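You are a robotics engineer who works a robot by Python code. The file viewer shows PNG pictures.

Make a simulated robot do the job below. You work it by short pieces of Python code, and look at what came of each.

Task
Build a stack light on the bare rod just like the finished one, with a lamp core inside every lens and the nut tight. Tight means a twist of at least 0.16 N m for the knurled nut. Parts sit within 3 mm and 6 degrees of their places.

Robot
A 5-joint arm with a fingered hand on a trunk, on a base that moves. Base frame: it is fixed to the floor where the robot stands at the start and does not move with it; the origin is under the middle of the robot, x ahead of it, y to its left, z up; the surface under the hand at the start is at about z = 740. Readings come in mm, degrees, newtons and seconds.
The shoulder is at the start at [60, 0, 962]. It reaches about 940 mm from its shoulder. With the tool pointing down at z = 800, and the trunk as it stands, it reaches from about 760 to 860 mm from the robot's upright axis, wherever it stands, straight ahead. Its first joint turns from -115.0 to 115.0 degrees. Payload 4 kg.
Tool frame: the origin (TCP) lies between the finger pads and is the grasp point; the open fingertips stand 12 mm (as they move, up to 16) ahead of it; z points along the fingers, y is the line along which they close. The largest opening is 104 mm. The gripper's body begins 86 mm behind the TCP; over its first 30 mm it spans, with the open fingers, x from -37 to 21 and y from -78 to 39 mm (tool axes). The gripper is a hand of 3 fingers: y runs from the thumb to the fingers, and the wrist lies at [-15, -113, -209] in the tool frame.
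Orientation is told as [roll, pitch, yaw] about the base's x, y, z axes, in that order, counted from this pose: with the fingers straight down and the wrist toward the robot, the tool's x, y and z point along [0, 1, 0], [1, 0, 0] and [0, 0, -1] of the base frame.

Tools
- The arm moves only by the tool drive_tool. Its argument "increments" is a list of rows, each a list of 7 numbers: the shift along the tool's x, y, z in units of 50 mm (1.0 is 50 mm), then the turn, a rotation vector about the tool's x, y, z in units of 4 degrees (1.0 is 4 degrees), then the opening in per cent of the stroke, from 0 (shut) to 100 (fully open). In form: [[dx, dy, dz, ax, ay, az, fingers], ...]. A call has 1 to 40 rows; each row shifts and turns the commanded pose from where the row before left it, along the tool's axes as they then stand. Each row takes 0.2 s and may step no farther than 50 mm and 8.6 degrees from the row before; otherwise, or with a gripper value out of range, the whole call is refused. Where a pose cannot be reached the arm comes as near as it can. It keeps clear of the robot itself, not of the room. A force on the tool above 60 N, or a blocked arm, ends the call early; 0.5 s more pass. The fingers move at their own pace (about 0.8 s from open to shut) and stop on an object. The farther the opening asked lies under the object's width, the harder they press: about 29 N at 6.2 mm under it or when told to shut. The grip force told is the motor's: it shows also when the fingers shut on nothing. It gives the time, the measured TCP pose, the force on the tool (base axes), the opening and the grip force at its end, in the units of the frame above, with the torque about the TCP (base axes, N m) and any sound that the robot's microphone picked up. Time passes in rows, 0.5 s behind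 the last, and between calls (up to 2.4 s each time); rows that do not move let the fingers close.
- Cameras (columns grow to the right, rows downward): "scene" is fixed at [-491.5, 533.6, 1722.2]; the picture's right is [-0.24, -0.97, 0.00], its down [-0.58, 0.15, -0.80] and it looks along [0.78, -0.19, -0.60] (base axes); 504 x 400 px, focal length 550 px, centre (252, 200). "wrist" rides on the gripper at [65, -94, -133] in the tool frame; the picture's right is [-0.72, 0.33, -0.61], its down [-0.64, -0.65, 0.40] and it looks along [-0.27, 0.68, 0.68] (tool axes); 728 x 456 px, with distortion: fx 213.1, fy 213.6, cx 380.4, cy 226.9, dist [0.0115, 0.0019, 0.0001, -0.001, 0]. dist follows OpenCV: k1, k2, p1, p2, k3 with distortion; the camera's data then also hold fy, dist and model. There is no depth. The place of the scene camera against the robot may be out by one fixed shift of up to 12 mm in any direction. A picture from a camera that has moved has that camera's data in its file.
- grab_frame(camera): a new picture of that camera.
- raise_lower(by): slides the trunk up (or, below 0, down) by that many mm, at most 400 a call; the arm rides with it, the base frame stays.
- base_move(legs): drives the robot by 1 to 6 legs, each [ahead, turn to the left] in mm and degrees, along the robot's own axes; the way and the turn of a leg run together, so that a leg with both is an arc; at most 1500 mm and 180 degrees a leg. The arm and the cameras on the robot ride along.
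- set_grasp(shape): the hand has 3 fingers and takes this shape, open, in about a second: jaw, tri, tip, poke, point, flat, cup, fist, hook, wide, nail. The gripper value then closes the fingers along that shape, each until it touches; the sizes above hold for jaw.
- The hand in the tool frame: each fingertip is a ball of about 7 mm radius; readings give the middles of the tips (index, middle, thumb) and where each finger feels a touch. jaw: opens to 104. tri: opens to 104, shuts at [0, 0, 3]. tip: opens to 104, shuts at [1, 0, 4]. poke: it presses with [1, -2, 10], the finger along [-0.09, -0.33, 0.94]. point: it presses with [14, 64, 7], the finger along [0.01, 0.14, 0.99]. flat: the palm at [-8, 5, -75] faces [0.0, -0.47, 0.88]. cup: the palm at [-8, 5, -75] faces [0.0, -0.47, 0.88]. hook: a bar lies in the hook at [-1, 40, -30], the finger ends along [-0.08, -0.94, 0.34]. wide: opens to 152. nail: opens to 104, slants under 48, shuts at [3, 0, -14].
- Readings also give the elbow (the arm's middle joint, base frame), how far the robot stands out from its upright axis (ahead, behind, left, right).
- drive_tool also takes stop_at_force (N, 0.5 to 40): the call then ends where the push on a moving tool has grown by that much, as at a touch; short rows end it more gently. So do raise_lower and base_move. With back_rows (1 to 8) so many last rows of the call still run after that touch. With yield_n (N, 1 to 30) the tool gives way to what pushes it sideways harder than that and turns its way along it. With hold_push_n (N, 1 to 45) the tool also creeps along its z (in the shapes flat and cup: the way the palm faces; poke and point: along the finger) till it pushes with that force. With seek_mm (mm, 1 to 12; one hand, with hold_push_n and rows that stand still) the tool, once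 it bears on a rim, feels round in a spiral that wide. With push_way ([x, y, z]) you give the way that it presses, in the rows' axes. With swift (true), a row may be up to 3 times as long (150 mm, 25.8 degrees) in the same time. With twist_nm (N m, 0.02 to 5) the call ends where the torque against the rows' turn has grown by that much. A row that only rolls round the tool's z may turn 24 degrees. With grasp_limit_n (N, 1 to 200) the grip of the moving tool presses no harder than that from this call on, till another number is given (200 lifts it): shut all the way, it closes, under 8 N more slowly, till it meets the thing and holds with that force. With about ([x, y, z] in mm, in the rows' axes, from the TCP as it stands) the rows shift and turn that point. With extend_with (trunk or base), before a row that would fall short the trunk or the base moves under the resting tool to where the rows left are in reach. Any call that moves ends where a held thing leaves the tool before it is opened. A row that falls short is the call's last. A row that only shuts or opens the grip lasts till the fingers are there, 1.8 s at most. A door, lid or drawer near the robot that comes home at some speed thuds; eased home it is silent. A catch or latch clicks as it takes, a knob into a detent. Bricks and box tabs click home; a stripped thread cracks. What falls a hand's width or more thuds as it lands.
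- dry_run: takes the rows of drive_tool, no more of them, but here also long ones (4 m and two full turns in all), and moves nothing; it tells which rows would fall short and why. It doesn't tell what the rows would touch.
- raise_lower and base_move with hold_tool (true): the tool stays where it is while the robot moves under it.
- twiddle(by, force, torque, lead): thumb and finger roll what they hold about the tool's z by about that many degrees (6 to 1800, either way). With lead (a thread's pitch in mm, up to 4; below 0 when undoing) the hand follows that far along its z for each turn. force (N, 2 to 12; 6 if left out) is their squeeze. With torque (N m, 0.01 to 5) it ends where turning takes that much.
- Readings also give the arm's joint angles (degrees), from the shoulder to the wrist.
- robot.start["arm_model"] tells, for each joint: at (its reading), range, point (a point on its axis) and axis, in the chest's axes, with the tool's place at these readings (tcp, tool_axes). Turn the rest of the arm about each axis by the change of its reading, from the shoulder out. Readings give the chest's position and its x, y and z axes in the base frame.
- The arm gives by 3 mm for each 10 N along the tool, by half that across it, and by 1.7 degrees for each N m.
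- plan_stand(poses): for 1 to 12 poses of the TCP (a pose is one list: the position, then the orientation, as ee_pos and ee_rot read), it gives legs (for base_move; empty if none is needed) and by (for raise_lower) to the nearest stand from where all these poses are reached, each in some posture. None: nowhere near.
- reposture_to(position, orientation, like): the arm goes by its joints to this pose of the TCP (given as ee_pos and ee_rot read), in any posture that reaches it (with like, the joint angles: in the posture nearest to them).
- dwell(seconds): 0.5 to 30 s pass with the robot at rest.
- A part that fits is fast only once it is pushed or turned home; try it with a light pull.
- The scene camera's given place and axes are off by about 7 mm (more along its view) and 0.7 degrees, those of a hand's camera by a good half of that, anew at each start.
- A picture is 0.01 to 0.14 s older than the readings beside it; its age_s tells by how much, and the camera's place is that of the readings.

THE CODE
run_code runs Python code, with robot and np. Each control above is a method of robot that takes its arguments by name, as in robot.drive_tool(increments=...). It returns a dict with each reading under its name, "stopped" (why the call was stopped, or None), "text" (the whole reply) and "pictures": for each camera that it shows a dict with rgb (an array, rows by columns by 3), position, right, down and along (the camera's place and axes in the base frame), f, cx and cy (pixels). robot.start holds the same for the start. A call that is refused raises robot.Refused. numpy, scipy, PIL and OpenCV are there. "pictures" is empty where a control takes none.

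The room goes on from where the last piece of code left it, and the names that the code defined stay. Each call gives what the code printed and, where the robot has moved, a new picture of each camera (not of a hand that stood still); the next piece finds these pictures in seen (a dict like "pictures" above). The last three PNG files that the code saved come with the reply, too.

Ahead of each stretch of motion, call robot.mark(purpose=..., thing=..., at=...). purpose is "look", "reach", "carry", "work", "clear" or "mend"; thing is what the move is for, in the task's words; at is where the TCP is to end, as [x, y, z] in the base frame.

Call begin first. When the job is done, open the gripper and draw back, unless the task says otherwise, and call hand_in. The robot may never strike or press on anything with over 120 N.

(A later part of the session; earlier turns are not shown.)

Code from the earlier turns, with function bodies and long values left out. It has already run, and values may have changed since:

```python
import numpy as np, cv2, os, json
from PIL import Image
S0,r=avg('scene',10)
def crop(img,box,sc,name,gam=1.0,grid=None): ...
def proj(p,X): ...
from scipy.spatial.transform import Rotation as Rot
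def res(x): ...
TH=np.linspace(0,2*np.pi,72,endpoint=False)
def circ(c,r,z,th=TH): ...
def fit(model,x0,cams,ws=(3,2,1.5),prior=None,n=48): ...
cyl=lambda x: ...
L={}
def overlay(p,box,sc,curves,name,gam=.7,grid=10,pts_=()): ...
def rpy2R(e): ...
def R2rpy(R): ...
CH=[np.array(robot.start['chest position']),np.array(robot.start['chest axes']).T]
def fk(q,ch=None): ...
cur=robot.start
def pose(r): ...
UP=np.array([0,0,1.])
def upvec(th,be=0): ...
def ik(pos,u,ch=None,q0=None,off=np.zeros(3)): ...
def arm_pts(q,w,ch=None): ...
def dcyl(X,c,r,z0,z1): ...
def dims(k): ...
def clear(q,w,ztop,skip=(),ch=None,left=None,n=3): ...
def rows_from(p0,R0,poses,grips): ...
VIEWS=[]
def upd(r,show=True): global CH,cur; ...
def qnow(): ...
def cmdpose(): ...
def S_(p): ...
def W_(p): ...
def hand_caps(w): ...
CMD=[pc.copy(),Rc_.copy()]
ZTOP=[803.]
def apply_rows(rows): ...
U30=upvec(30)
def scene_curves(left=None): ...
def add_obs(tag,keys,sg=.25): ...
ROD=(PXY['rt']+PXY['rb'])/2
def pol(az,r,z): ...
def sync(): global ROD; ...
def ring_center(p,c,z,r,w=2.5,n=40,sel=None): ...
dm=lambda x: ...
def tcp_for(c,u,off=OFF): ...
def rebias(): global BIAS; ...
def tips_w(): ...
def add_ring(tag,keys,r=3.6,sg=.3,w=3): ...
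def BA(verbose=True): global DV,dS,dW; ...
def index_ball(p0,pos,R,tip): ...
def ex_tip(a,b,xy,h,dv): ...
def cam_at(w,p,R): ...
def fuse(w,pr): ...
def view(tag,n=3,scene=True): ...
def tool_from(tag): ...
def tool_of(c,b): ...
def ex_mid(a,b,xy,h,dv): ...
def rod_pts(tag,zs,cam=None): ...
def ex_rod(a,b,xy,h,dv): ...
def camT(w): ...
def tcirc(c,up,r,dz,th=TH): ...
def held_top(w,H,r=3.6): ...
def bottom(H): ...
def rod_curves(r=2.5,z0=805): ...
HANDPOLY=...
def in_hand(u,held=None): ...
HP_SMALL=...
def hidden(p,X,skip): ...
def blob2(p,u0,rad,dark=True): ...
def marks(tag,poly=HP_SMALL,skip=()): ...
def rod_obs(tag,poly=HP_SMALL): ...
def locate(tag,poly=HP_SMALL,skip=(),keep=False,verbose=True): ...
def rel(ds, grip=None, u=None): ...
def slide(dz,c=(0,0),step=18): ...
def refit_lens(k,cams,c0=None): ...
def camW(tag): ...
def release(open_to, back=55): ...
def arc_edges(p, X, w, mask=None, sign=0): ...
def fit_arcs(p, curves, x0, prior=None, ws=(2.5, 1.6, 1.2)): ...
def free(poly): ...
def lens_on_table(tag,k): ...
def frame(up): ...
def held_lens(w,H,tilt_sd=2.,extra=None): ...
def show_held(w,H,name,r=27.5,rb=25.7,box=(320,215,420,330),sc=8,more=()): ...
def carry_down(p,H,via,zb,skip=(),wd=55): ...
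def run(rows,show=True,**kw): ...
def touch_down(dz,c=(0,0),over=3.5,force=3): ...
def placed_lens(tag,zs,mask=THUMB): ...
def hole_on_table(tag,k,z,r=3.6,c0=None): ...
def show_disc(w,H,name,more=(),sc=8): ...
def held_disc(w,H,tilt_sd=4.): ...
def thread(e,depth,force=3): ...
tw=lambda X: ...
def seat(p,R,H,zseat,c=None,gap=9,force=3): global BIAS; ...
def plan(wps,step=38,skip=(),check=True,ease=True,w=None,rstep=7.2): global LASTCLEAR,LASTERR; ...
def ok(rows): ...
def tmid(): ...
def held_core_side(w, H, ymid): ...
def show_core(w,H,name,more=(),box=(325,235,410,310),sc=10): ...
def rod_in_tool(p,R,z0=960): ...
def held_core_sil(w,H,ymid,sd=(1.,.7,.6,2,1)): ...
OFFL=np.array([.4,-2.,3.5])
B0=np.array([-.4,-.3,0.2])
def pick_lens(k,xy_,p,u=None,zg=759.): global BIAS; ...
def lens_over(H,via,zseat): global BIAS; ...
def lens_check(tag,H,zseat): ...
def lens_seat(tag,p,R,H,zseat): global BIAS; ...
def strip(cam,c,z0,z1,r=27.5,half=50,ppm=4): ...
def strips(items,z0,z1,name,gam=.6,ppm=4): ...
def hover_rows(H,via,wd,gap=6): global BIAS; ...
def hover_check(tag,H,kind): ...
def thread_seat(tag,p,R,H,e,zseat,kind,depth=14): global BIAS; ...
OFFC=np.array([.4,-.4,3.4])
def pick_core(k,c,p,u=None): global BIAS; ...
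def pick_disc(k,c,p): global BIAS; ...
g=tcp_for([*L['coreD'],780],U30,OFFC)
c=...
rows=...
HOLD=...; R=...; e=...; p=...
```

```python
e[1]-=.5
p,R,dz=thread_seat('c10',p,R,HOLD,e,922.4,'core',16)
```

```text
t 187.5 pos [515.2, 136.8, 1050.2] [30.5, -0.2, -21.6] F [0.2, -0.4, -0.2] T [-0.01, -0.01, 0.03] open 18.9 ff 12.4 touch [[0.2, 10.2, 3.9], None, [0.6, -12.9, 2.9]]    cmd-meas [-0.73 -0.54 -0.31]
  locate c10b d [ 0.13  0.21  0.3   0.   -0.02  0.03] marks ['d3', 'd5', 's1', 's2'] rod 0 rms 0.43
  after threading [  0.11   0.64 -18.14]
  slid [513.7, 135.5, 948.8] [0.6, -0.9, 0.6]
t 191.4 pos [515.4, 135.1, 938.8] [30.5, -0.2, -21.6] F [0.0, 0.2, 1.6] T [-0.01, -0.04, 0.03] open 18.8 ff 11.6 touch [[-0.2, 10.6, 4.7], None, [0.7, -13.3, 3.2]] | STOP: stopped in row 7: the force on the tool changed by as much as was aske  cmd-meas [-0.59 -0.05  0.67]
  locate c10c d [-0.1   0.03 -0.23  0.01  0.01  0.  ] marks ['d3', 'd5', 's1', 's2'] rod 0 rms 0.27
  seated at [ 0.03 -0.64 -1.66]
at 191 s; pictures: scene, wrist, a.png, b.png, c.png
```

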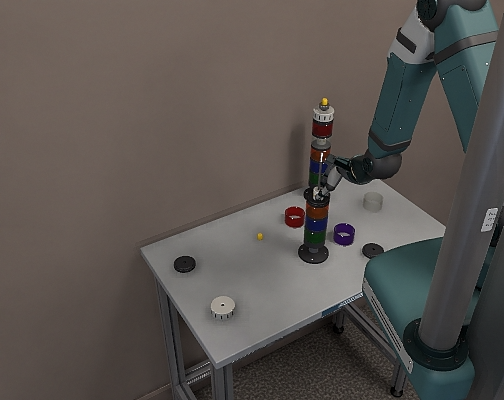

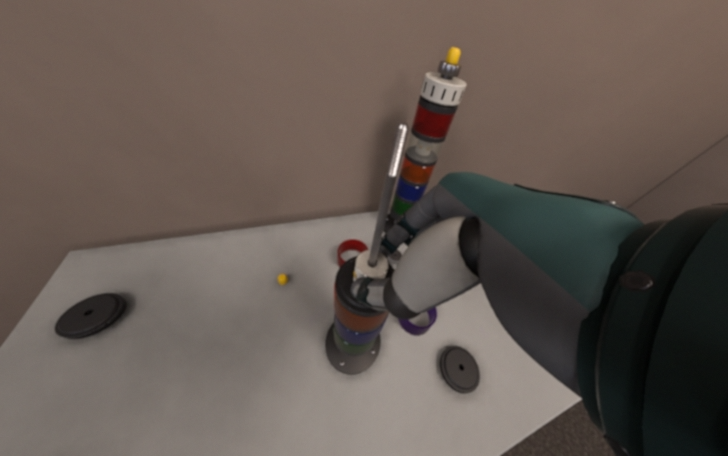

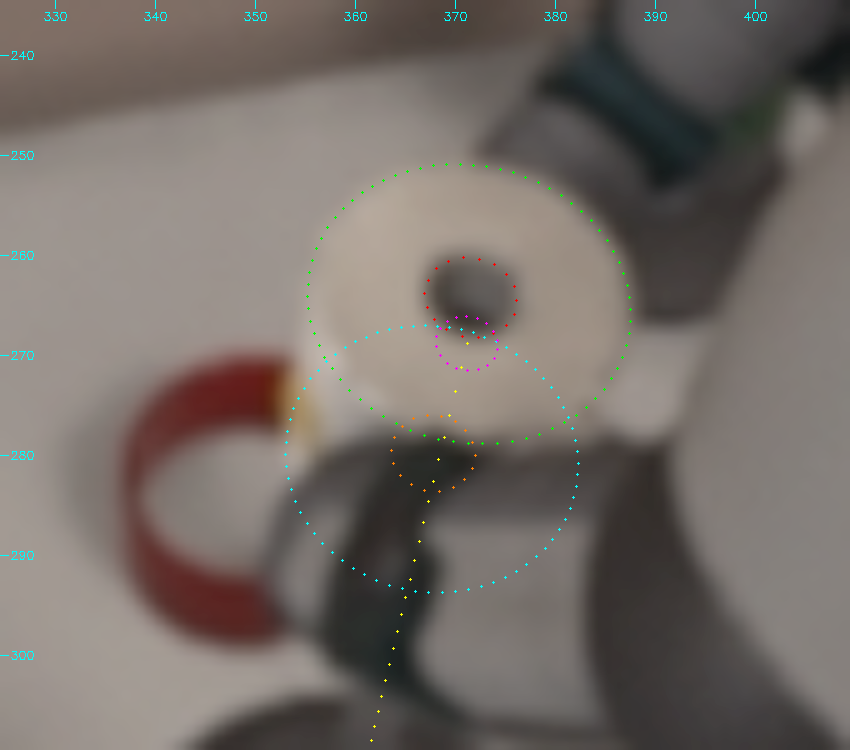

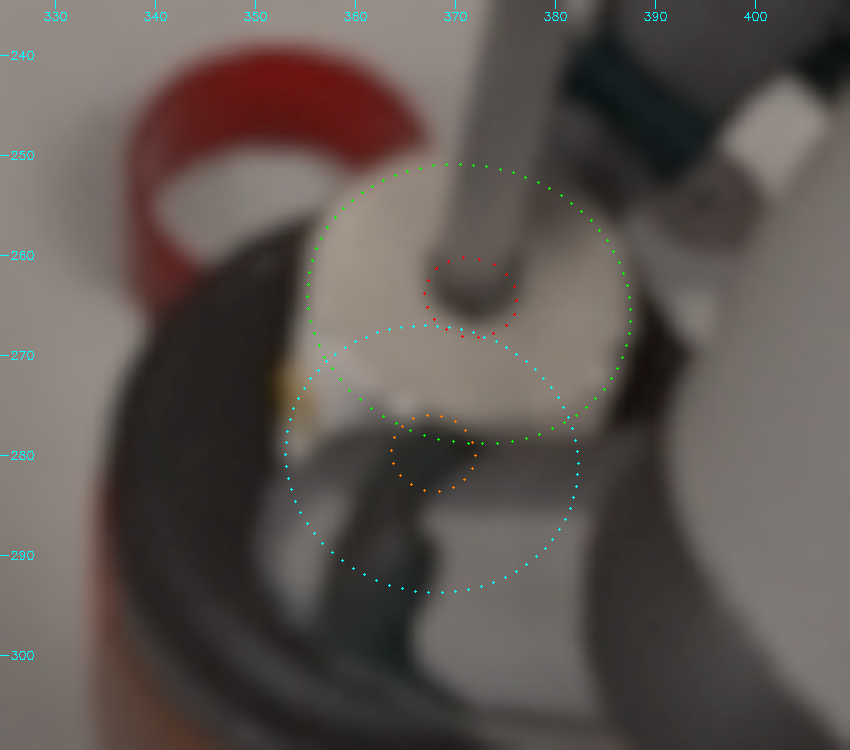

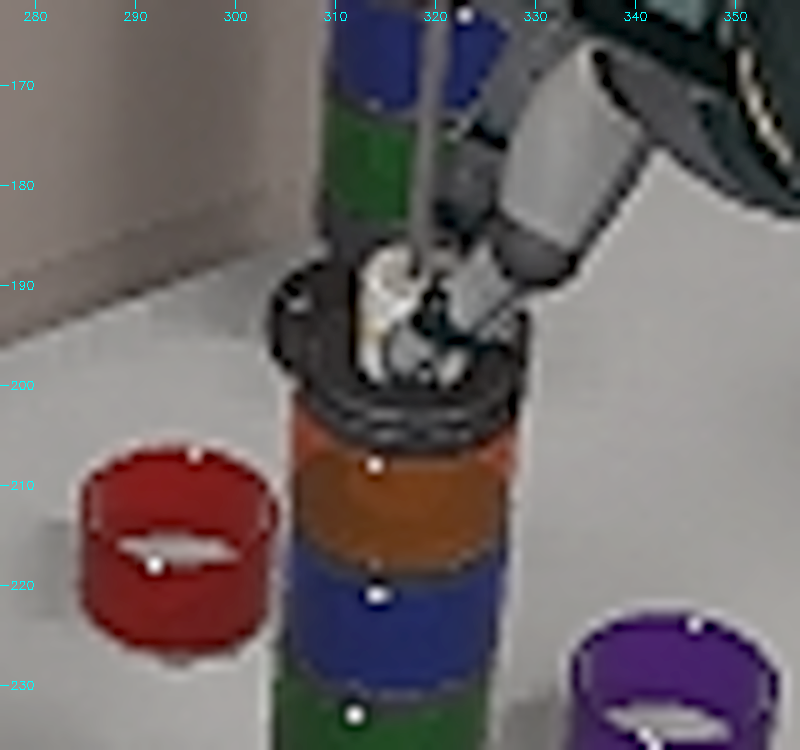

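```python
robot.mark(purpose='clear',thing='lamp core',at=[*map(float,p-R[:,2]*30)])
run(release(40),show=False)
BIAS=B0.copy(); g=tcp_for([*L['clear'],790],U30,OFFL)
robot.mark(purpose='reach',thing='clear lens',at=[*map(float,tcp_for([*L['clear'],759],U30,OFFL))])
rows=plan([(p-R[:,2]*30+[-3,-5,-4],U30,40),(pol(6,485,950),U30,46),(pol(-5,560,880),U30,66),(g+[-8,6,26],U30,70),(g,U30,70)])
if ok(rows) and LASTCLEAR[0][0]>1:
    run(rows); w,s_=view('p11',5); p,R=locate('p11',HANDPOLY); print(p,CMD[0]-p)
    x,e,n=lens_on_table('p11','clear'); print(x,e,n,x[:2]-L['clear'])
    overlay(camW('p11'),np.array((290,200,450,350)),6,scene_curves(),'a.png',1.2,10)
```

```text
t 192.7 pos [515.5, 135.2, 938.4] [30.5, -0.2, -21.6] F [0.2, 0.8, -1.1] T [0.02, 0.03, 0.0] open 41.3 ff 0.1 touch None   ['mean force: [-0.23, -0.04, 0.56]'] cmd-meas [-0.69 -0.15  1.07]
rows 12 ikerr 0.00 clear [(6, 'stack', 'f1', 0.0), (15, 'rod', 'th', 0.0), (16, 'clear', 'th', 1.0), (80, 'coreE', 'f1', 1.0)]
t 195.6 pos [666.2, -95.6, 791.6] [30.1, 0.1, -46.0] F [-0.5, 0.4, 0.3] T [-0.01, 0.0, 0.03] open 73.2 ff 0.1 touch None    cmd-meas [-0.03 -0.51  1.43]
  locate p11 d [-0.72 -0.03 -0.1  -0.    0.04  0.01] marks ['coreE'] rod 0 rms 0.51
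[666.82 -95.23 791.22] [-0.65 -0.88  1.81]
[665.5  -91.91  27.33  24.16 771.54] 0.24860530264362285 [29, 4] [-1.18  1.01]
at 196 s; pictures: scene, wrist, a.png
```

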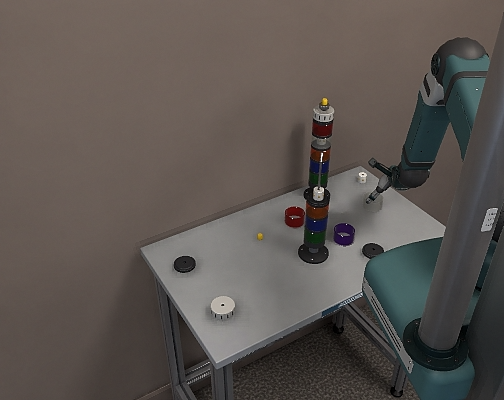

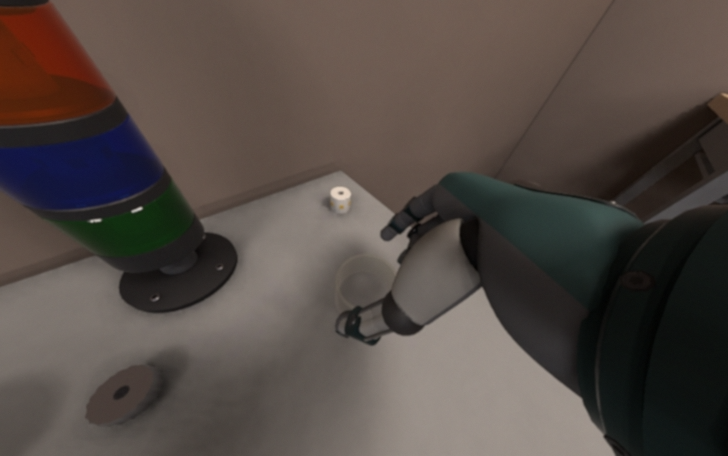

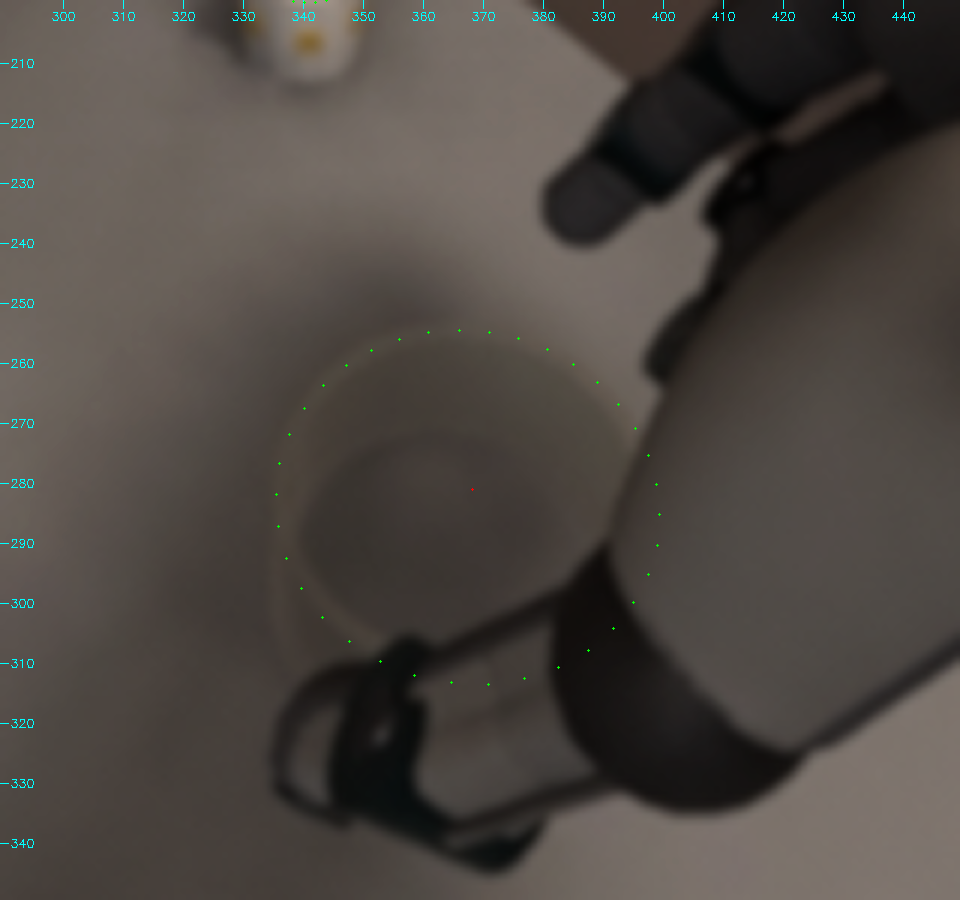

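```python
xx,e=refit_lens('clear',[camW('p2'),camW('g2'),camW('c5'),camW('c7'),S_(S0),camW('W0')]); print(xx,e)
def enh(w,box):
    q=dict(w); x0,y0,x1,y1=box; a=w['f32']; lo,hi=np.percentile(a[y0:y1,x0:x1],[3,97]); q['rgb']=np.clip((a-lo)/(hi-lo)*255,0,255).astype(np.uint8); return q
cl=(xx+x[:2]*1+L['clear'])/3; print(cl)
w,p,R,HOLD=pick_lens('clear',cl,p)
top=R.T@(np.array([*cl,771.7])-p); e1,e2=frame(R.T@UP); top=top+e2*((tmid()-top)@e2); print('from map and touch',top)
show_held(enh(w,(335,235,385,295)),dict(HOLD,top=top),'a.png');
```

```text
[667.43 -93.47] 0.28220726307003474
[666.54 -92.76]
rows 5 ikerr 0.00 clear [(76, 'coreE', 'f1', 0.6), (93, 'purple', 'th', 1.0), (112, 'mfl', 'th', 1.0), (112, 'nut', 'th', 0.8)]
t 198.5 pos [664.5, -96.1, 762.1] [30.1, 0.1, -46.0] F [-0.3, -1.1, -0.5] T [-0.03, 0.01, 0.01] open 47.6 ff 11.6 touch [[-0.2, 27.1, 3.9], None, [-1.0, -27.4, 3.3]]    cmd-meas [ 1.39 -0.15  0.74]
  locate g_clear d [-0.74  0.35 -0.02  0.02  0.04  0.01] marks ['coreE'] rod 0 rms 0.58
  held lens [ 0.25 -2.9  -0.45  0.76 -6.28] e 0.33 [12, 20]
  in hand [ 7.26 -4.48 -7.31] touch mid [-0.6  -0.15  3.6 ]
from map and touch [ 7.89 -0.17 -7.56]
at 198 s; pictures: scene, wrist, a.png
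```

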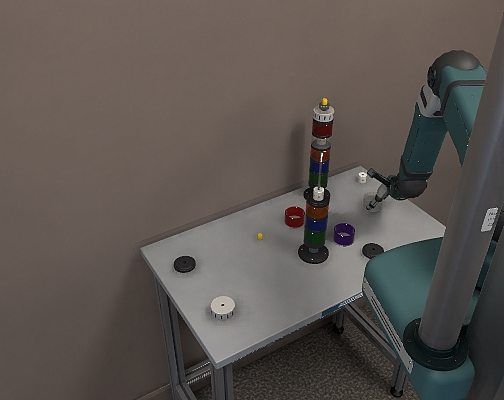

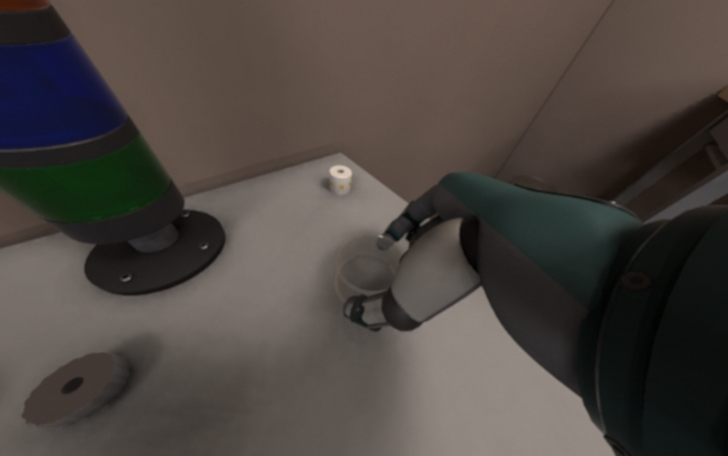

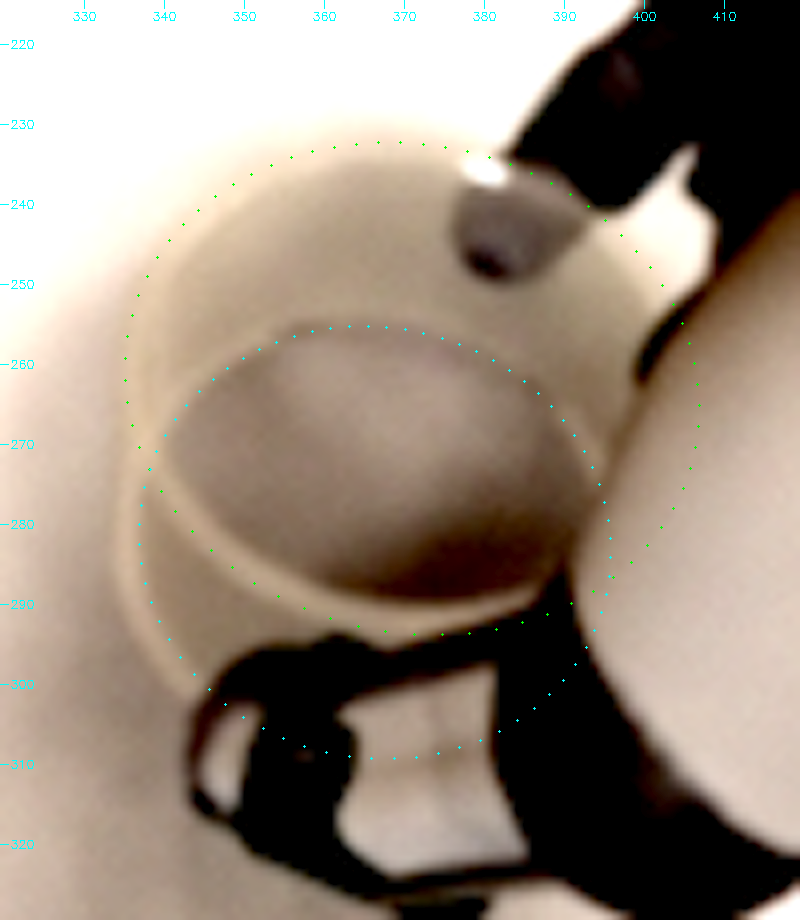

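```python
HOLD=dict(top=top+np.array([-.3,0,-.17]),up=R.T@UP,h=31.4)
SEAT=919.0
robot.mark(purpose='carry',thing='clear lens',at=[*map(float,tcp_for([*ROD,SEAT],HOLD['up'],bottom(HOLD)))])
rows=lens_over(HOLD,lambda top:[(p+[-3,2,45],HOLD['up'],None),(pol(-3,545,990),None,None),(top+[14,-58,9],None,None)],SEAT)
if cur['finger_force']>8 and cur['opening']>40 and ok(rows) and LASTCLEAR[0][0]>5:
    run(rows); w,s_=view('l10',5); p,R=locate('l10',HANDPOLY); print('bottom-seat',p+R@bottom(HOLD)-[*ROD,SEAT],CMD[0]-p,tmid())
    tw=lambda X:(X-p)@R
    show_held(enh(w,(335,235,385,295)),HOLD,'a.png',more=[(tw(circ(ROD,23.3,SEAT+3.5)),(255,0,0)),(tw(circ(ROD,27.5,SEAT)),(255,255,0))]); crop(s_['rgb'],(280,155,360,230),10,'b.png',.7,10)
```

```text
rows 15 ikerr 0.00 clear [(36, 'rod', 'f1', 1.0), (81, 'coreE', 'f1', 0.0), (103, 'purple', 'th', 0.0), (113, 'mfl', 'th', 0.0)]
t 203.5 pos [510.4, 135.9, 949.4] [30.1, 0.4, -21.4] F [-0.2, 0.5, -0.7] T [0.0, -0.01, -0.01] open 47.0 ff 12.0 touch [[0.6, 28.1, 4.1], None, [-1.6, -27.1, 2.2]]    cmd-meas [ 1.82 -0.77  1.8 ]
  locate l10 d [ 0.01  0.02  0.26 -0.01 -0.    0.02] marks ['d3', 'd5'] rod 0 rms 0.24
bottom-seat [-3.09  0.93  9.21] [ 1.89 -1.19  2.09] [-0.5   0.5   3.15]
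at 203 s; pictures: scene, wrist, a.png, b.png
```

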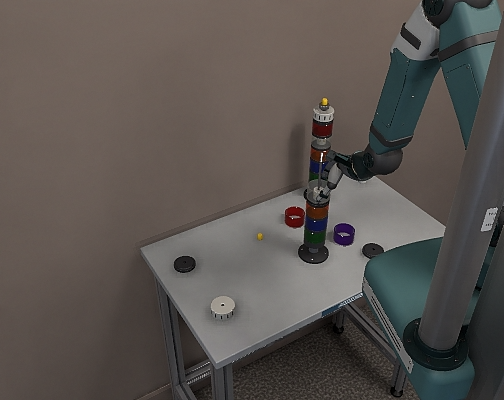

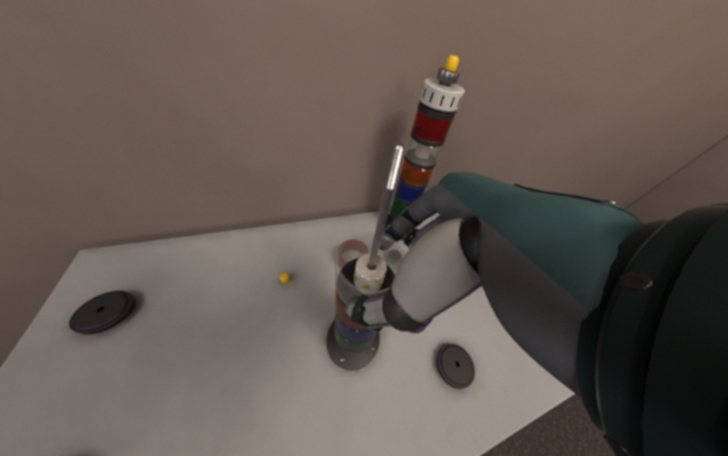

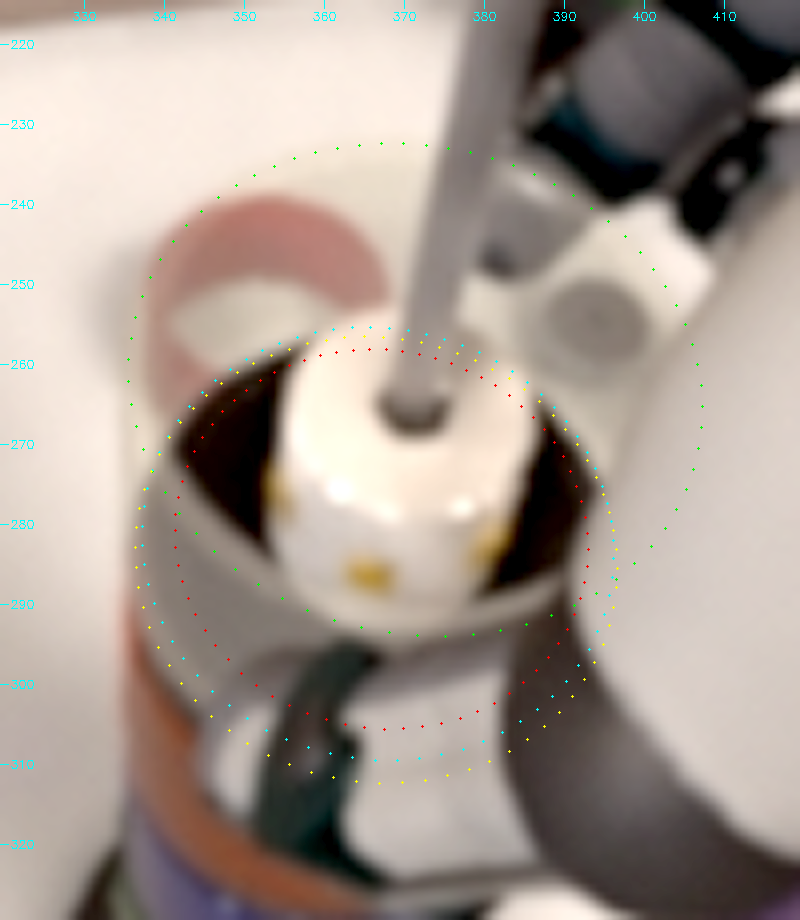

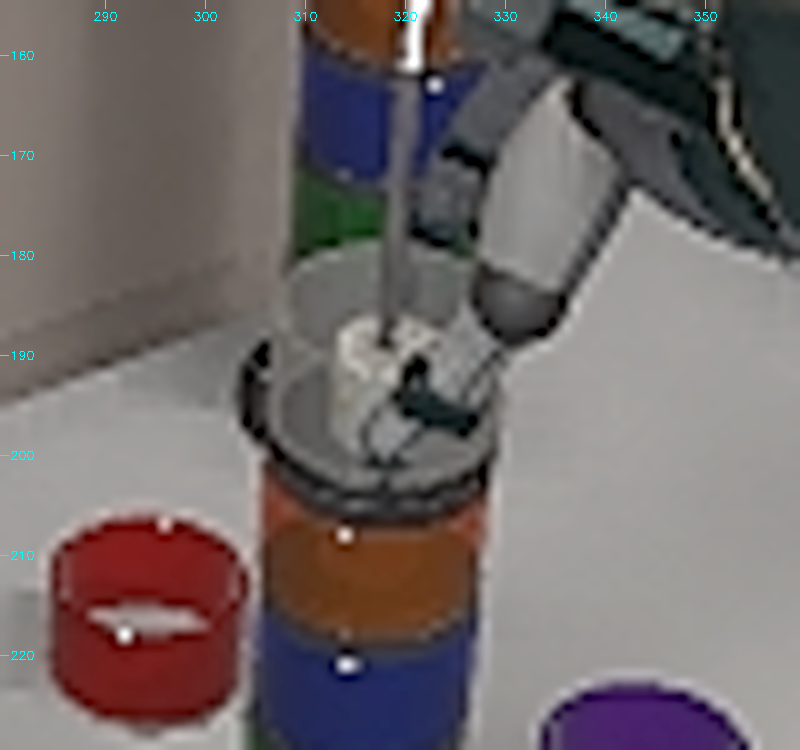

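```python
p,R,dz,r=lens_seat('l11',p,R,HOLD,SEAT)
show_held(enh(VIEWS[-1]['W'],(335,235,385,295)),HOLD,'a.png');
```

```text
t 205.4 pos [514.2, 135.7, 938.9] [30.1, 0.2, -21.5] F [0.3, -0.6, 1.5] T [0.0, -0.02, -0.03] open 47.4 ff 12.4 touch [[-0.3, 27.5, 3.4], None, [-1.0, -27.2, 3.1]] | STOP: stopped in row 7: the force on the tool changed by as much as was aske  cmd-meas [-0.86 -1.23  1.34]
  locate l11 d [ 0.42 -0.04 -0.23  0.01 -0.02  0.03] marks ['d3', 'd5'] rod 0 rms 0.36
  seated at [ 0.42 -0.27  0.43]
at 205 s; pictures: scene, wrist, a.png
```

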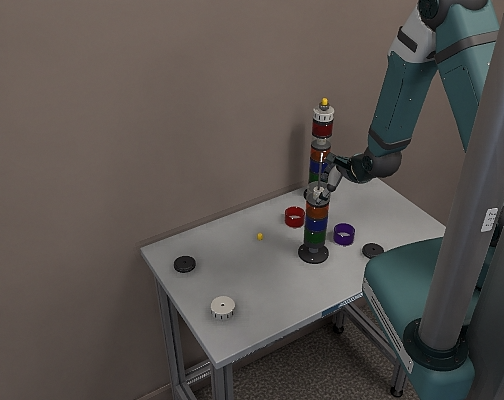

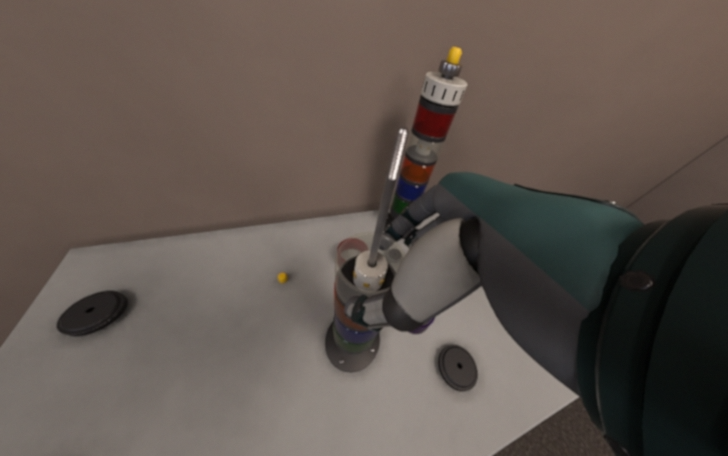

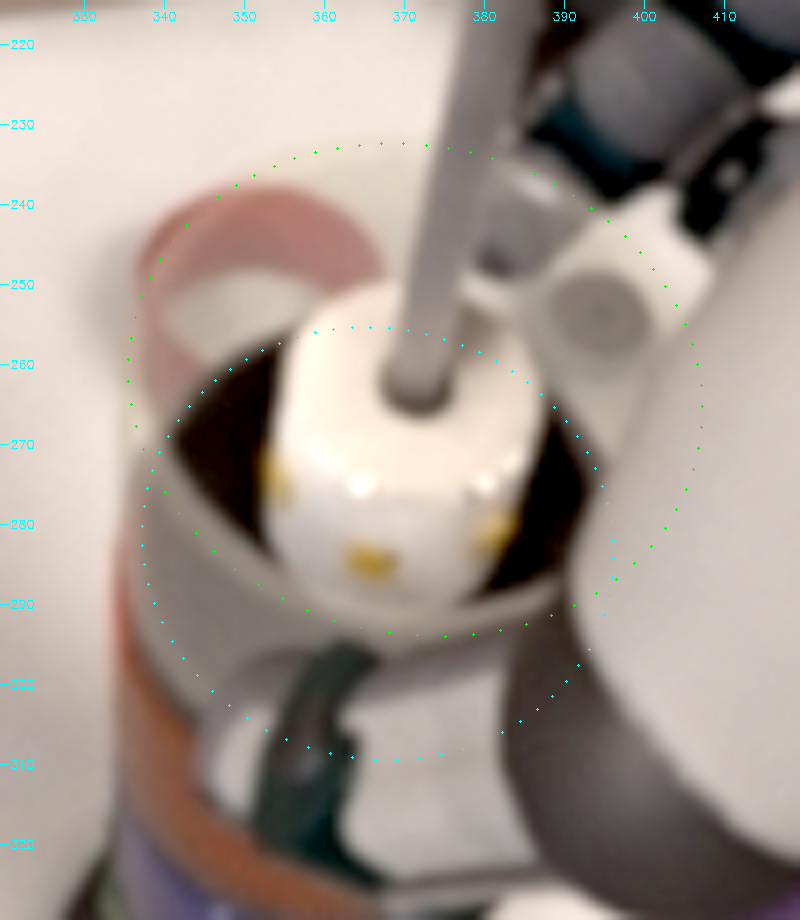

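```python
def sphere(cam,c,r):
    d=c-cam['position']; d/=np.linalg.norm(d); e1=np.cross(d,UP); e1/=np.linalg.norm(e1); e2=np.cross(d,e1)
    return c+r*(np.outer(np.cos(TH),e1)+np.outer(np.sin(TH),e2))
ims=[]
for tag in ('p3','p7','c8','in2'):
    v=[v for v in VIEWS if v['tag']==tag][0]; cam=S_(v['S']); pp,RR=v['pose']
    ch=[np.array([0,0,1120.6 if tag=='in2' else 1190.5]),np.eye(3)]; p1,R1,J=fk(v['q'],ch); J=J+(pp-p1)
    T=lambda x:pp+RR@np.array(x,float)
    cs=[(sphere(cam,J[3],42),(255,255,0)),(sphere(cam,T((-15,-62,-141)),36),(0,255,0)),(sphere(cam,T((67,-99,-138)),18),(255,0,255)),(sphere(cam,T((-5,14,-88)),28),(0,255,255))]
    f=(J[2]-J[3])/np.linalg.norm(J[2]-J[3]); a=np.cross(UP,f); a/=np.linalg.norm(a); b=np.cross(f,a)
    for s in (60,150,250):
        cs.append((np.concatenate([np.linspace(J[3]+f*s+a*u0*35+b*v0*40,J[3]+f*s+a*u1*35+b*v1*40,15) for (u0,v0),(u1,v1) in [((1,1),(1,-1)),((1,-1),(-1,-1)),((-1,-1),(-1,1)),((-1,1),(1,1))]]),(255,0,0)))
    u=proj(cam,J[3])[0].astype(int); ims.append(overlay(cam,np.array((u[0]-75,u[1]-95,u[0]+45,u[1]+55)),5,cs,None,.6,None))
Image.fromarray(np.vstack([np.hstack(ims[:2]),np.hstack(ims[2:])])).save('a.png')
```

```text
at 205 s; pictures: a.png
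```

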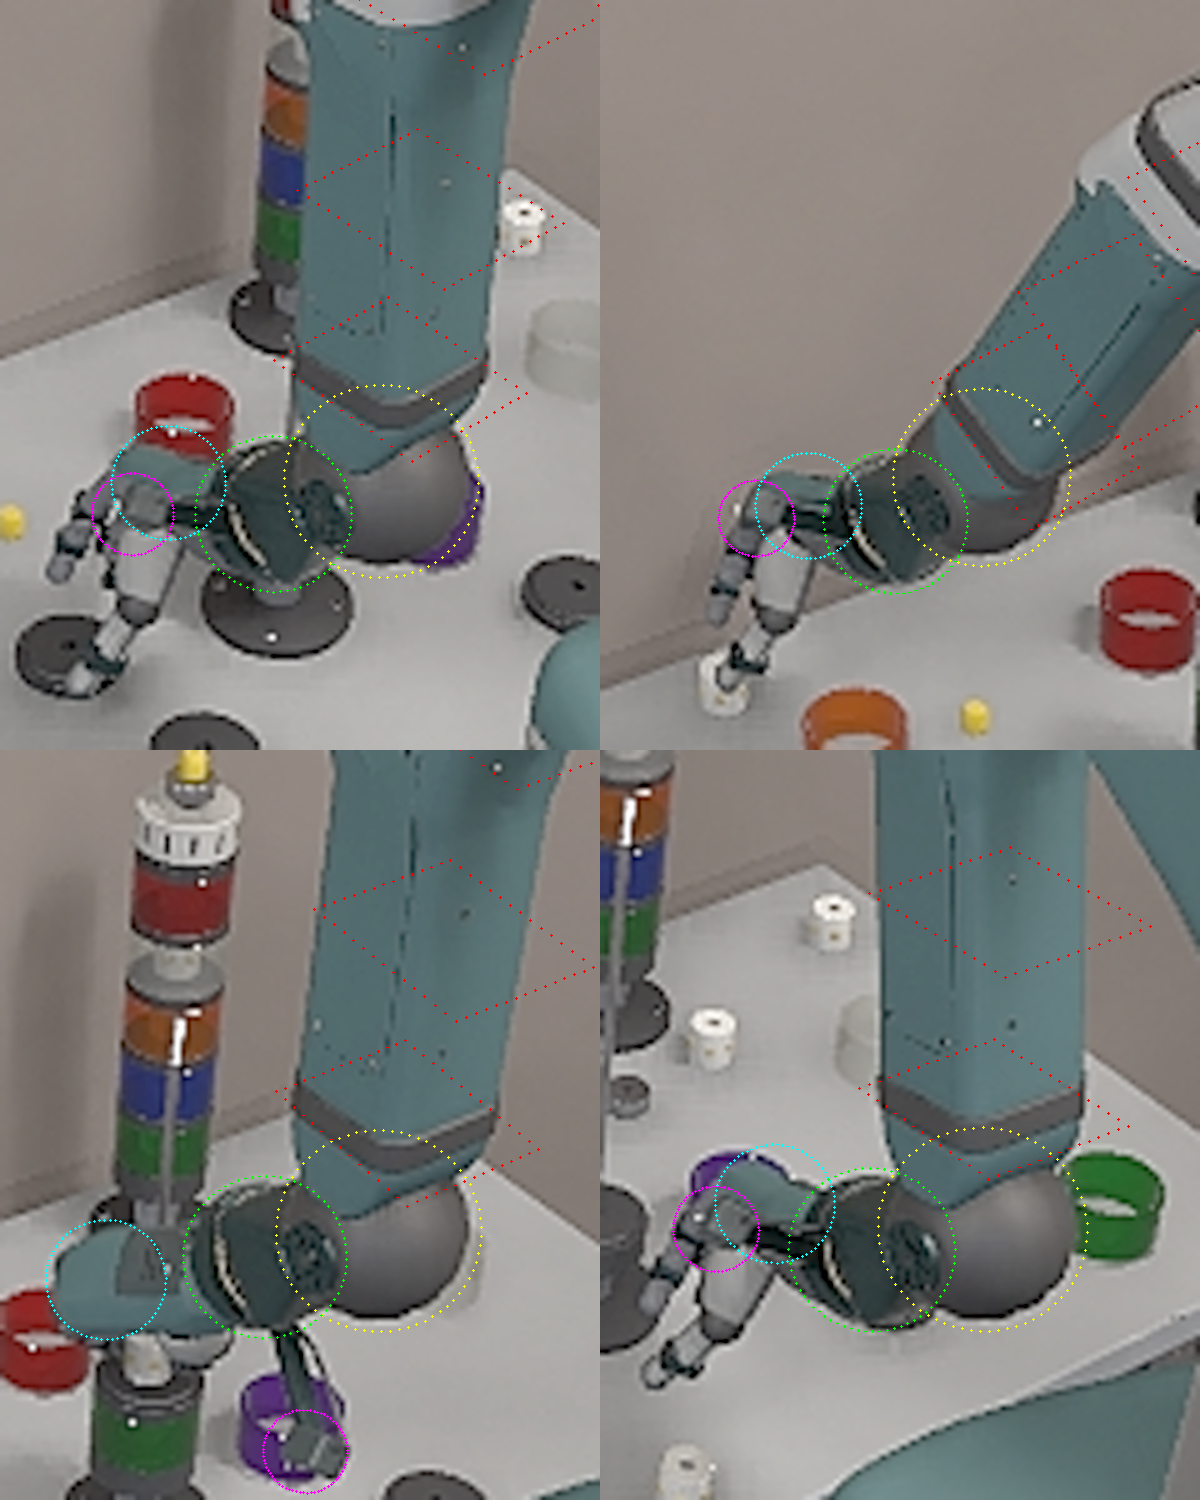

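```python
def hand_caps(w):
    t=w/2+7
    return [((-15,-113,-209),(-15,-113,-208),40,'wrist'),((-15,-113,-209),(-15,-55,-132),35,'cuff'),((-8,-53,-125),(-5,14,-88),28,'palm'),
     ((6,28,-78),(3,max(t+6,40),-35),9,'f1'),((3,max(t+6,40),-35),(0,t,3),8,'f1'),((-11,28,-78),(-10,25,-35),9,'f2'),((-10,25,-35),(-9,-4.5,-42),7.5,'f2'),
     ((0,-20,-75),(0,-t-3,-30),15,'th'),((0,-t-3,-30),(0,-t,2),8,'th'),((67,-99,-138),(67,-99,-139),19,'cam'),((67,-99,-138),(-15,-62,-141),9,'brk')]
def arm_pts(q,w,ch=None):
    p,R,J=fk(q,ch); out=[];rad=[];nm=[]
    for a,b,r,n in hand_caps(w):
        X=np.linspace(a,b,8)@R.T+p; out.append(X); rad+=[r]*8; nm+=[n]*8
    X=np.linspace(J[2],J[3],24)[:-2]; out.append(X); rad+=[45]*22; nm+=['fore']*22
    X=np.linspace(J[1],J[2],12); out.append(X); rad+=[60]*12; nm+=['upper']*12
    return np.concatenate(out),np.array(rad),nm
def stand(x,y,hd,z=1190.5):
    return [np.array([x,y,z]),Rot.from_euler('z',hd,degrees=True).as_matrix()]
L['cap']=np.array([606.9,259.1]); L['nut']=np.array([663.5,65.0])
rest=['red','nut','cap','purple']
print('RED from here')
for be in (0,8,14,20):
    for th in (-25,0,15,30,45):
        q,e=ik([*L['red'],757],upvec(th,be),None,None,OFFL); print(be,th,q.round(0),round(e,1),clear(q,72,965,('red',),None,rest,3))
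print('NUT')
for ch,n in [(CH,'here'),(stand(0,0,-45),'turn-45'),(stand(0,-100,0),'y-100'),(stand(0,-200,0),'y-200'),(stand(-100,0,0),'back100'),(stand(50,-300,20),'50,-300')]:
    q,e=ik([*L['nut'],752],upvec(0),ch,None,OFFC); print(n,q.round(0),round(e,1),clear(q,38,1028,('nut',),ch,rest[1:],3))
print('CAP')
for ch,n in [(CH,'here'),(stand(0,0,60),'turn60'),(stand(-120,0,0),'back120'),(stand(-120,0,60),'back120 turn60'),(stand(0,100,0),'y100')]:
    for th,be in ((0,0),(-15,0),(-30,0),(-45,0),(-30,8)):
        q,e=ik([*L['cap'],749],upvec(th,be),ch,None,OFFC); print(n,th,be,q.round(0),round(e,1),clear(q,28,1028,('cap',),ch,rest[2:],2))
print('RED other')
for ch,n in [(stand(0,-200,0),'y-200'),(stand(50,-300,20),'50,-300'),(stand(100,-400,30),'100,-400'),(stand(-100,300,0),'-100,300')]:
    for th,be in ((30,0),(45,0),(30,10),(0,0),(-30,0)):
        q,e=ik([*L['red'],757],upvec(th,be),ch,None,OFFL); print(n,th,be,q.round(0),round(e,1),clear(q,72,965,('red',),ch,rest,2))
```

```text
RED from here
0 -25 [-15.  68.  93. -25. -38.] 0.0 [(-50, 'stack', 'wrist'), (-30, 'rod', 'fore'), (46, 'nut', 'th')]
0 0 [-12.  68.  89. -14.  -0.] 0.0 [(-22, 'stack', 'wrist'), (-11, 'rod', 'fore'), (53, 'flange', 'th')]
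0 15 [-11.  68.  92. -20.  24.] 0.0 [(-19, 'stack', 'wrist'), (0, 'rod', 'fore'), (52, 'nut', 'f2')]
0 30 [-10.  70.  96. -33.  44.] 0.0 [(-10, 'stack', 'fore'), (14, 'rod', 'fore'), (37, 'nut', 'f2')]
0 45 [-10.  75.  98. -48.  59.] 0.0 [(-13, 'stack', 'cam'), (12, 'rod', 'cam'), (26, 'nut', 'f2')]
8 -25 [-15.  68.  89. -14. -44.] 0.0 [(-36, 'stack', 'wrist'), (-35, 'rod', 'fore'), (43, 'nut', 'th')]
8 0 [-12.  69.  83.  -1.  -0.] 0.0 [(-10, 'rod', 'fore'), (4, 'stack', 'wrist'), (54, 'flange', 'th')]
8 15 [-11.  68.  88.  -8.  29.] 0.0 [(-6, 'stack', 'wrist'), (2, 'rod', 'fore'), (45, 'model', 'palm')]
8 30 [-10.  69.  94. -23.  51.] 0.0 [(-13, 'stack', 'fore'), (9, 'rod', 'fore'), (32, 'nut', 'f2')]
8 45 [-10.  73.  98. -41.  66.] 0.0 [(-5, 'stack', 'cuff'), (19, 'rod', 'cuff'), (22, 'nut', 'f2')]
14 -25 [-16.  68.  86.  -6. -51.] 0.0 [(-39, 'rod', 'fore'), (-26, 'stack', 'cam'), (41, 'nut', 'th')]
14 0 [-12.  70.  77.  10.  -0.] 0.0 [(-3, 'rod', 'fore'), (22, 'stack', 'fore'), (57, 'flange', 'th')]
14 15 [-10.  69.  84.   1.  34.] 0.0 [(4, 'rod', 'fore'), (9, 'stack', 'wrist'), (38, 'model', 'palm')]
14 30 [-10.  69.  92. -16.  57.] 0.0 [(-11, 'stack', 'wrist'), (9, 'rod', 'fore'), (28, 'nut', 'f2')]
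14 45 [-10.  72.  97. -35.  72.] 0.0 [(-5, 'stack', 'cuff'), (17, 'nut', 'f1'), (19, 'rod', 'cuff')]
20 -25 [-16.  69.  83.   1. -59.] 0.0 [(-36, 'rod', 'fore'), (-32, 'stack', 'cam'), (39, 'nut', 'th')]
20 0 [-12.  73.  70.  20.  -0.] 0.0 [(6, 'rod', 'fore'), (39, 'stack', 'fore'), (59, 'flange', 'th')]
20 15 [-10.  70.  80.   9.  42.] 0.0 [(8, 'rod', 'fore'), (20, 'stack', 'fore'), (32, 'model', 'palm')]
20 30 [-10.  69.  91. -10.  65.] 0.0 [(-8, 'stack', 'wrist'), (9, 'rod', 'fore'), (23, 'nut', 'f1')]
20 45 [-10.  71.  97. -30.  79.] 0.0 [(-6, 'stack', 'cuff'), (9, 'nut', 'f1'), (19, 'rod', 'cuff')]
NUT
here [ -5.  68.  90. -15.  -0.] 0.0 [(1, 'stack', 'cam'), (17, 'mfl', 'f1'), (17, 'model', 'f1')]
turn-45 [-53.  70.  84. -12.  -0.] 0.0 [(1, 'stack', 'cam'), (18, 'mfl', 'f1'), (19, 'model', 'f1')]
y-100 [-14.  70.  86. -13.  -0.] 0.0 [(3, 'stack', 'cam'), (19, 'mfl', 'f1'), (19, 'model', 'palm')]
y-200 [-22.  73.  77.  -7.  -0.] 0.0 [(12, 'stack', 'cam'), (19, 'model', 'palm'), (22, 'mfl', 'f1')]
back100 [-4. 79. 61.  2. -0.] 0.0 [(2, 'stack', 'cam'), (17, 'mfl', 'f1'), (17, 'model', 'f1')]
50,-300 [-10.  73.  78.  -8.  -0.] 0.0 [(20, 'model', 'palm'), (25, 'mfl', 'f1'), (26, 'stack', 'cam')]
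CAP
here 0 0 [-24.  69.  90. -16.  -0.] 0.0 [(-14, 'stack', 'fore'), (10, 'rod', 'fore')]
here -15 0 [-25.  69.  92. -20. -24.] 0.0 [(-1, 'stack', 'fore'), (23, 'rod', 'fore')]
here -30 0 [-27.  70.  95. -31. -44.] 0.0 [(11, 'stack', 'fore'), (36, 'rod', 'fore')]
here -45 0 [-28.  73.  98. -47. -59.] 0.0 [(27, 'stack', 'cuff'), (51, 'rod', 'cuff')]
here -30 8 [-27.  69.  92. -21. -51.] 0.0 [(13, 'stack', 'fore'), (37, 'rod', 'fore')]
turn60 0 0 [ 42.  69.  88. -15.  -0.] 0.0 [(-2, 'stack', 'fore'), (22, 'rod', 'fore')]
turn60 -15 0 [ 40.  69.  90. -18. -24.] 0.0 [(11, 'stack', 'fore'), (36, 'rod', 'fore')]
turn60 -30 0 [ 39.  70.  94. -30. -44.] 0.0 [(26, 'stack', 'fore'), (50, 'rod', 'fore')]
turn60 -45 0 [ 38.  73.  97. -46. -59.] 0.0 [(40, 'stack', 'cuff'), (64, 'rod', 'cuff')]
turn60 -30 8 [ 38.  69.  90. -20. -51.] 0.0 [(26, 'stack', 'fore'), (50, 'rod', 'fore')]
back120 0 0 [-20.  81.  58.   4.  -0.] 0.0 [(-5, 'stack', 'fore'), (19, 'rod', 'fore')]
back120 -15 0 [-21.  81.  60.   0. -24.] 0.0 [(9, 'stack', 'fore'), (33, 'rod', 'fore')]
back120 -30 0 [-22.  80.  66. -12. -44.] 0.0 [(25, 'stack', 'wrist'), (49, 'rod', 'wrist')]
back120 -45 0 [-23.  81.  72. -28. -59.] 0.0 [(37, 'stack', 'cuff'), (61, 'rod', 'cuff')]
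back120 -30 8 [-23.  81.  61.  -1. -51.] 0.0 [(24, 'stack', 'fore'), (48, 'rod', 'fore')]
back120 turn60 0 0 [45. 84. 53.  7. -0.] 0.0 [(6, 'stack', 'fore'), (30, 'rod', 'fore')]
back120 turn60 -15 0 [ 43.  83.  55.   3. -24.] 0.0 [(20, 'stack', 'fore'), (45, 'rod', 'fore')]
back120 turn60 -30 0 [ 42.  81.  62. -10. -44.] 0.0 [(36, 'stack', 'wrist'), (61, 'rod', 'wrist')]
back120 turn60 -45 0 [ 42.  82.  68. -26. -59.] 0.0 [(48, 'stack', 'cuff'), (72, 'rod', 'cuff')]
back120 turn60 -30 8 [ 42.  82.  57.   1. -51.] 0.0 [(35, 'stack', 'fore'), (60, 'rod', 'fore')]
y100 0 0 [-15.  66.  98. -21.  -0.] 0.0 [(6, 'stack', 'fore'), (30, 'rod', 'fore')]
y100 -15 0 [-16.  66.  99. -25. -24.] 0.0 [(19, 'stack', 'fore'), (44, 'rod', 'fore')]
y100 -30 0 [-18.  68. 103. -37. -44.] 0.0 [(34, 'stack', 'fore'), (58, 'rod', 'fore')]
y100 -45 0 [-19.  72. 105. -52. -59.] 0.0 [(47, 'stack', 'cuff'), (72, 'rod', 'cuff')]
y100 -30 8 [-18.  67. 100. -26. -51.] 0.0 [(33, 'stack', 'fore'), (58, 'rod', 'fore')]
RED other
y-200 30 0 [-27.  76.  78. -20.  44.] 0.0 [(-4, 'stack', 'cam'), (20, 'rod', 'cam')]
y-200 45 0 [-27.  79.  81. -36.  59.] 0.0 [(-12, 'stack', 'cam'), (13, 'rod', 'cam')]
y-200 30 10 [-27.  76.  74.  -8.  53.] 0.0 [(24, 'stack', 'cam'), (36, 'nut', 'f2')]
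y-200 0 0 [-29.  76.  68.  -1.  -0.] 0.0 [(-16, 'stack', 'cam'), (8, 'rod', 'cam')]
y-200 -30 0 [-32.  75.  75. -17. -44.] 0.0 [(-16, 'stack', 'cam'), (9, 'rod', 'cam')]
50,-300 30 0 [-15.  77.  76. -19.  44.] 0.0 [(-3, 'stack', 'cam'), (21, 'rod', 'cam')]
50,-300 45 0 [-14.  80.  80. -35.  59.] 0.0 [(-1, 'stack', 'cam'), (24, 'rod', 'cam')]
50,-300 30 10 [-15.  76.  72.  -7.  53.] 0.0 [(24, 'stack', 'cam'), (32, 'model', 'palm')]
50,-300 0 0 [-17.  77.  66.  -0.  -0.] 0.0 [(-24, 'stack', 'cam'), (0, 'rod', 'cam')]
50,-300 -30 0 [-19.  76.  74. -16. -44.] 0.0 [(1, 'stack', 'cam'), (25, 'rod', 'cam')]
100,-400 30 0 [-13.  80.  68. -14.  44.] 0.0 [(4, 'stack', 'cam'), (28, 'rod', 'cam')]
100,-400 45 0 [-13.  82.  72. -30.  59.] 0.0 [(14, 'stack', 'cam'), (32, 'model', 'palm')]
100,-400 30 10 [-13.  80.  64.  -2.  53.] 0.0 [(26, 'stack', 'cam'), (28, 'model', 'palm')]
100,-400 0 0 [-15.  81.  56.   6.  -0.] 0.0 [(-20, 'stack', 'cam'), (5, 'rod', 'cam')]
100,-400 -30 0 [-17.  79.  65. -11. -44.] 0.0 [(18, 'stack', 'cuff'), (24, 'nut', 'th')]
-100,300 30 0 [ 16.  79.  71. -16.  44.] 0.0 [(-54, 'stack', 'cuff'), (-30, 'rod', 'cuff')]
-100,300 45 0 [ 16.  81.  75. -32.  59.] 0.0 [(-57, 'stack', 'cuff'), (-32, 'rod', 'cuff')]
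-100,300 30 10 [16. 79. 67. -4. 53.] 0.0 [(-56, 'stack', 'wrist'), (-35, 'rod', 'wrist')]
-100,300 0 0 [14. 80. 60.  3. -0.] 0.0 [(-32, 'stack', 'wrist'), (-22, 'rod', 'fore')]
-100,300 -30 0 [ 11.  78.  69. -13. -44.] 0.0 [(-15, 'stack', 'wrist'), (9, 'rod', 'wrist')]
at 205 s; pictures: none, as the robot has not moved
```

```python
ZTOP[0]=951
robot.mark(purpose='clear',thing='clear lens',at=[*map(float,p-R[:,2]*30)])
run(release(66),show=False)
w,s_=view('l12'); 
BIAS=B0.copy(); g=tcp_for([*L['d5'],772],U30,OFFL)
robot.mark(purpose='reach',thing='black disc',at=[*map(float,tcp_for([*L['d5'],749.5],U30,OFFL))])
rows=plan([(p-R[:,2]*20+[0,0,14],U30,66),(p-R[:,2]*18+[0,0,95],U30,66),([508,150,1086],U30,66),(pol(31,540,1040),U30,66),(g+[-4,-22,60],U30,66),(g,U30,66)])
if ok(rows) and LASTCLEAR[0][0]>1:
    run(rows); w,s_=view('p12'); p,R=locate('p12',HANDPOLY,skip=('d5',)); print(p,CMD[0]-p)
    c=hole_on_table('p12','d5',754.6)
    overlay(camW('p12'),np.array((290,190,450,350)),5,scene_curves(),'a.png',.6,10)
    overlay(S_(s_),np.array((280,160,360,275)),9,[(circ(ROD,27.5,z),(255,255,0)) for z in (950.8,)],'b.png',.7,10)
```

```text
t 206.6 pos [514.2, 135.8, 938.5] [30.0, 0.3, -21.5] F [0.1, 0.6, 0.3] T [0.02, 0.0, 0.0] open 71.0 ff 0.1 touch None   ['mean force: [0.3, -0.19, 0.4]'] cmd-meas [-0.86 -1.33  1.74]
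rows 19 ikerr 0.00 clear [(5, 'stack', 'th', 0.0), (14, 'd5', 'th', 1.0), (21, 'rod', 'f2', 0.0), (83, 'wall', 'f1', 1.0)]
t 210.8 pos [548.2, 468.2, 775.4] [30.0, 0.2, 7.2] F [0.4, 0.0, -0.3] T [-0.03, -0.03, 0.01] open 70.8 ff 0.0 touch None    cmd-meas [ 0.55  0.5  -0.37]
  locate p12 d [0. 0. 0. 0. 0. 0.] marks [] rod 0 rms 0.00
[547.86 467.88 774.52] [0.89 0.83 0.52]
  hole d5 [546.74 471.54   3.38] moved [-0.16  0.7 ] e 0.07
at 211 s; pictures: scene, wrist, a.png, b.png
```

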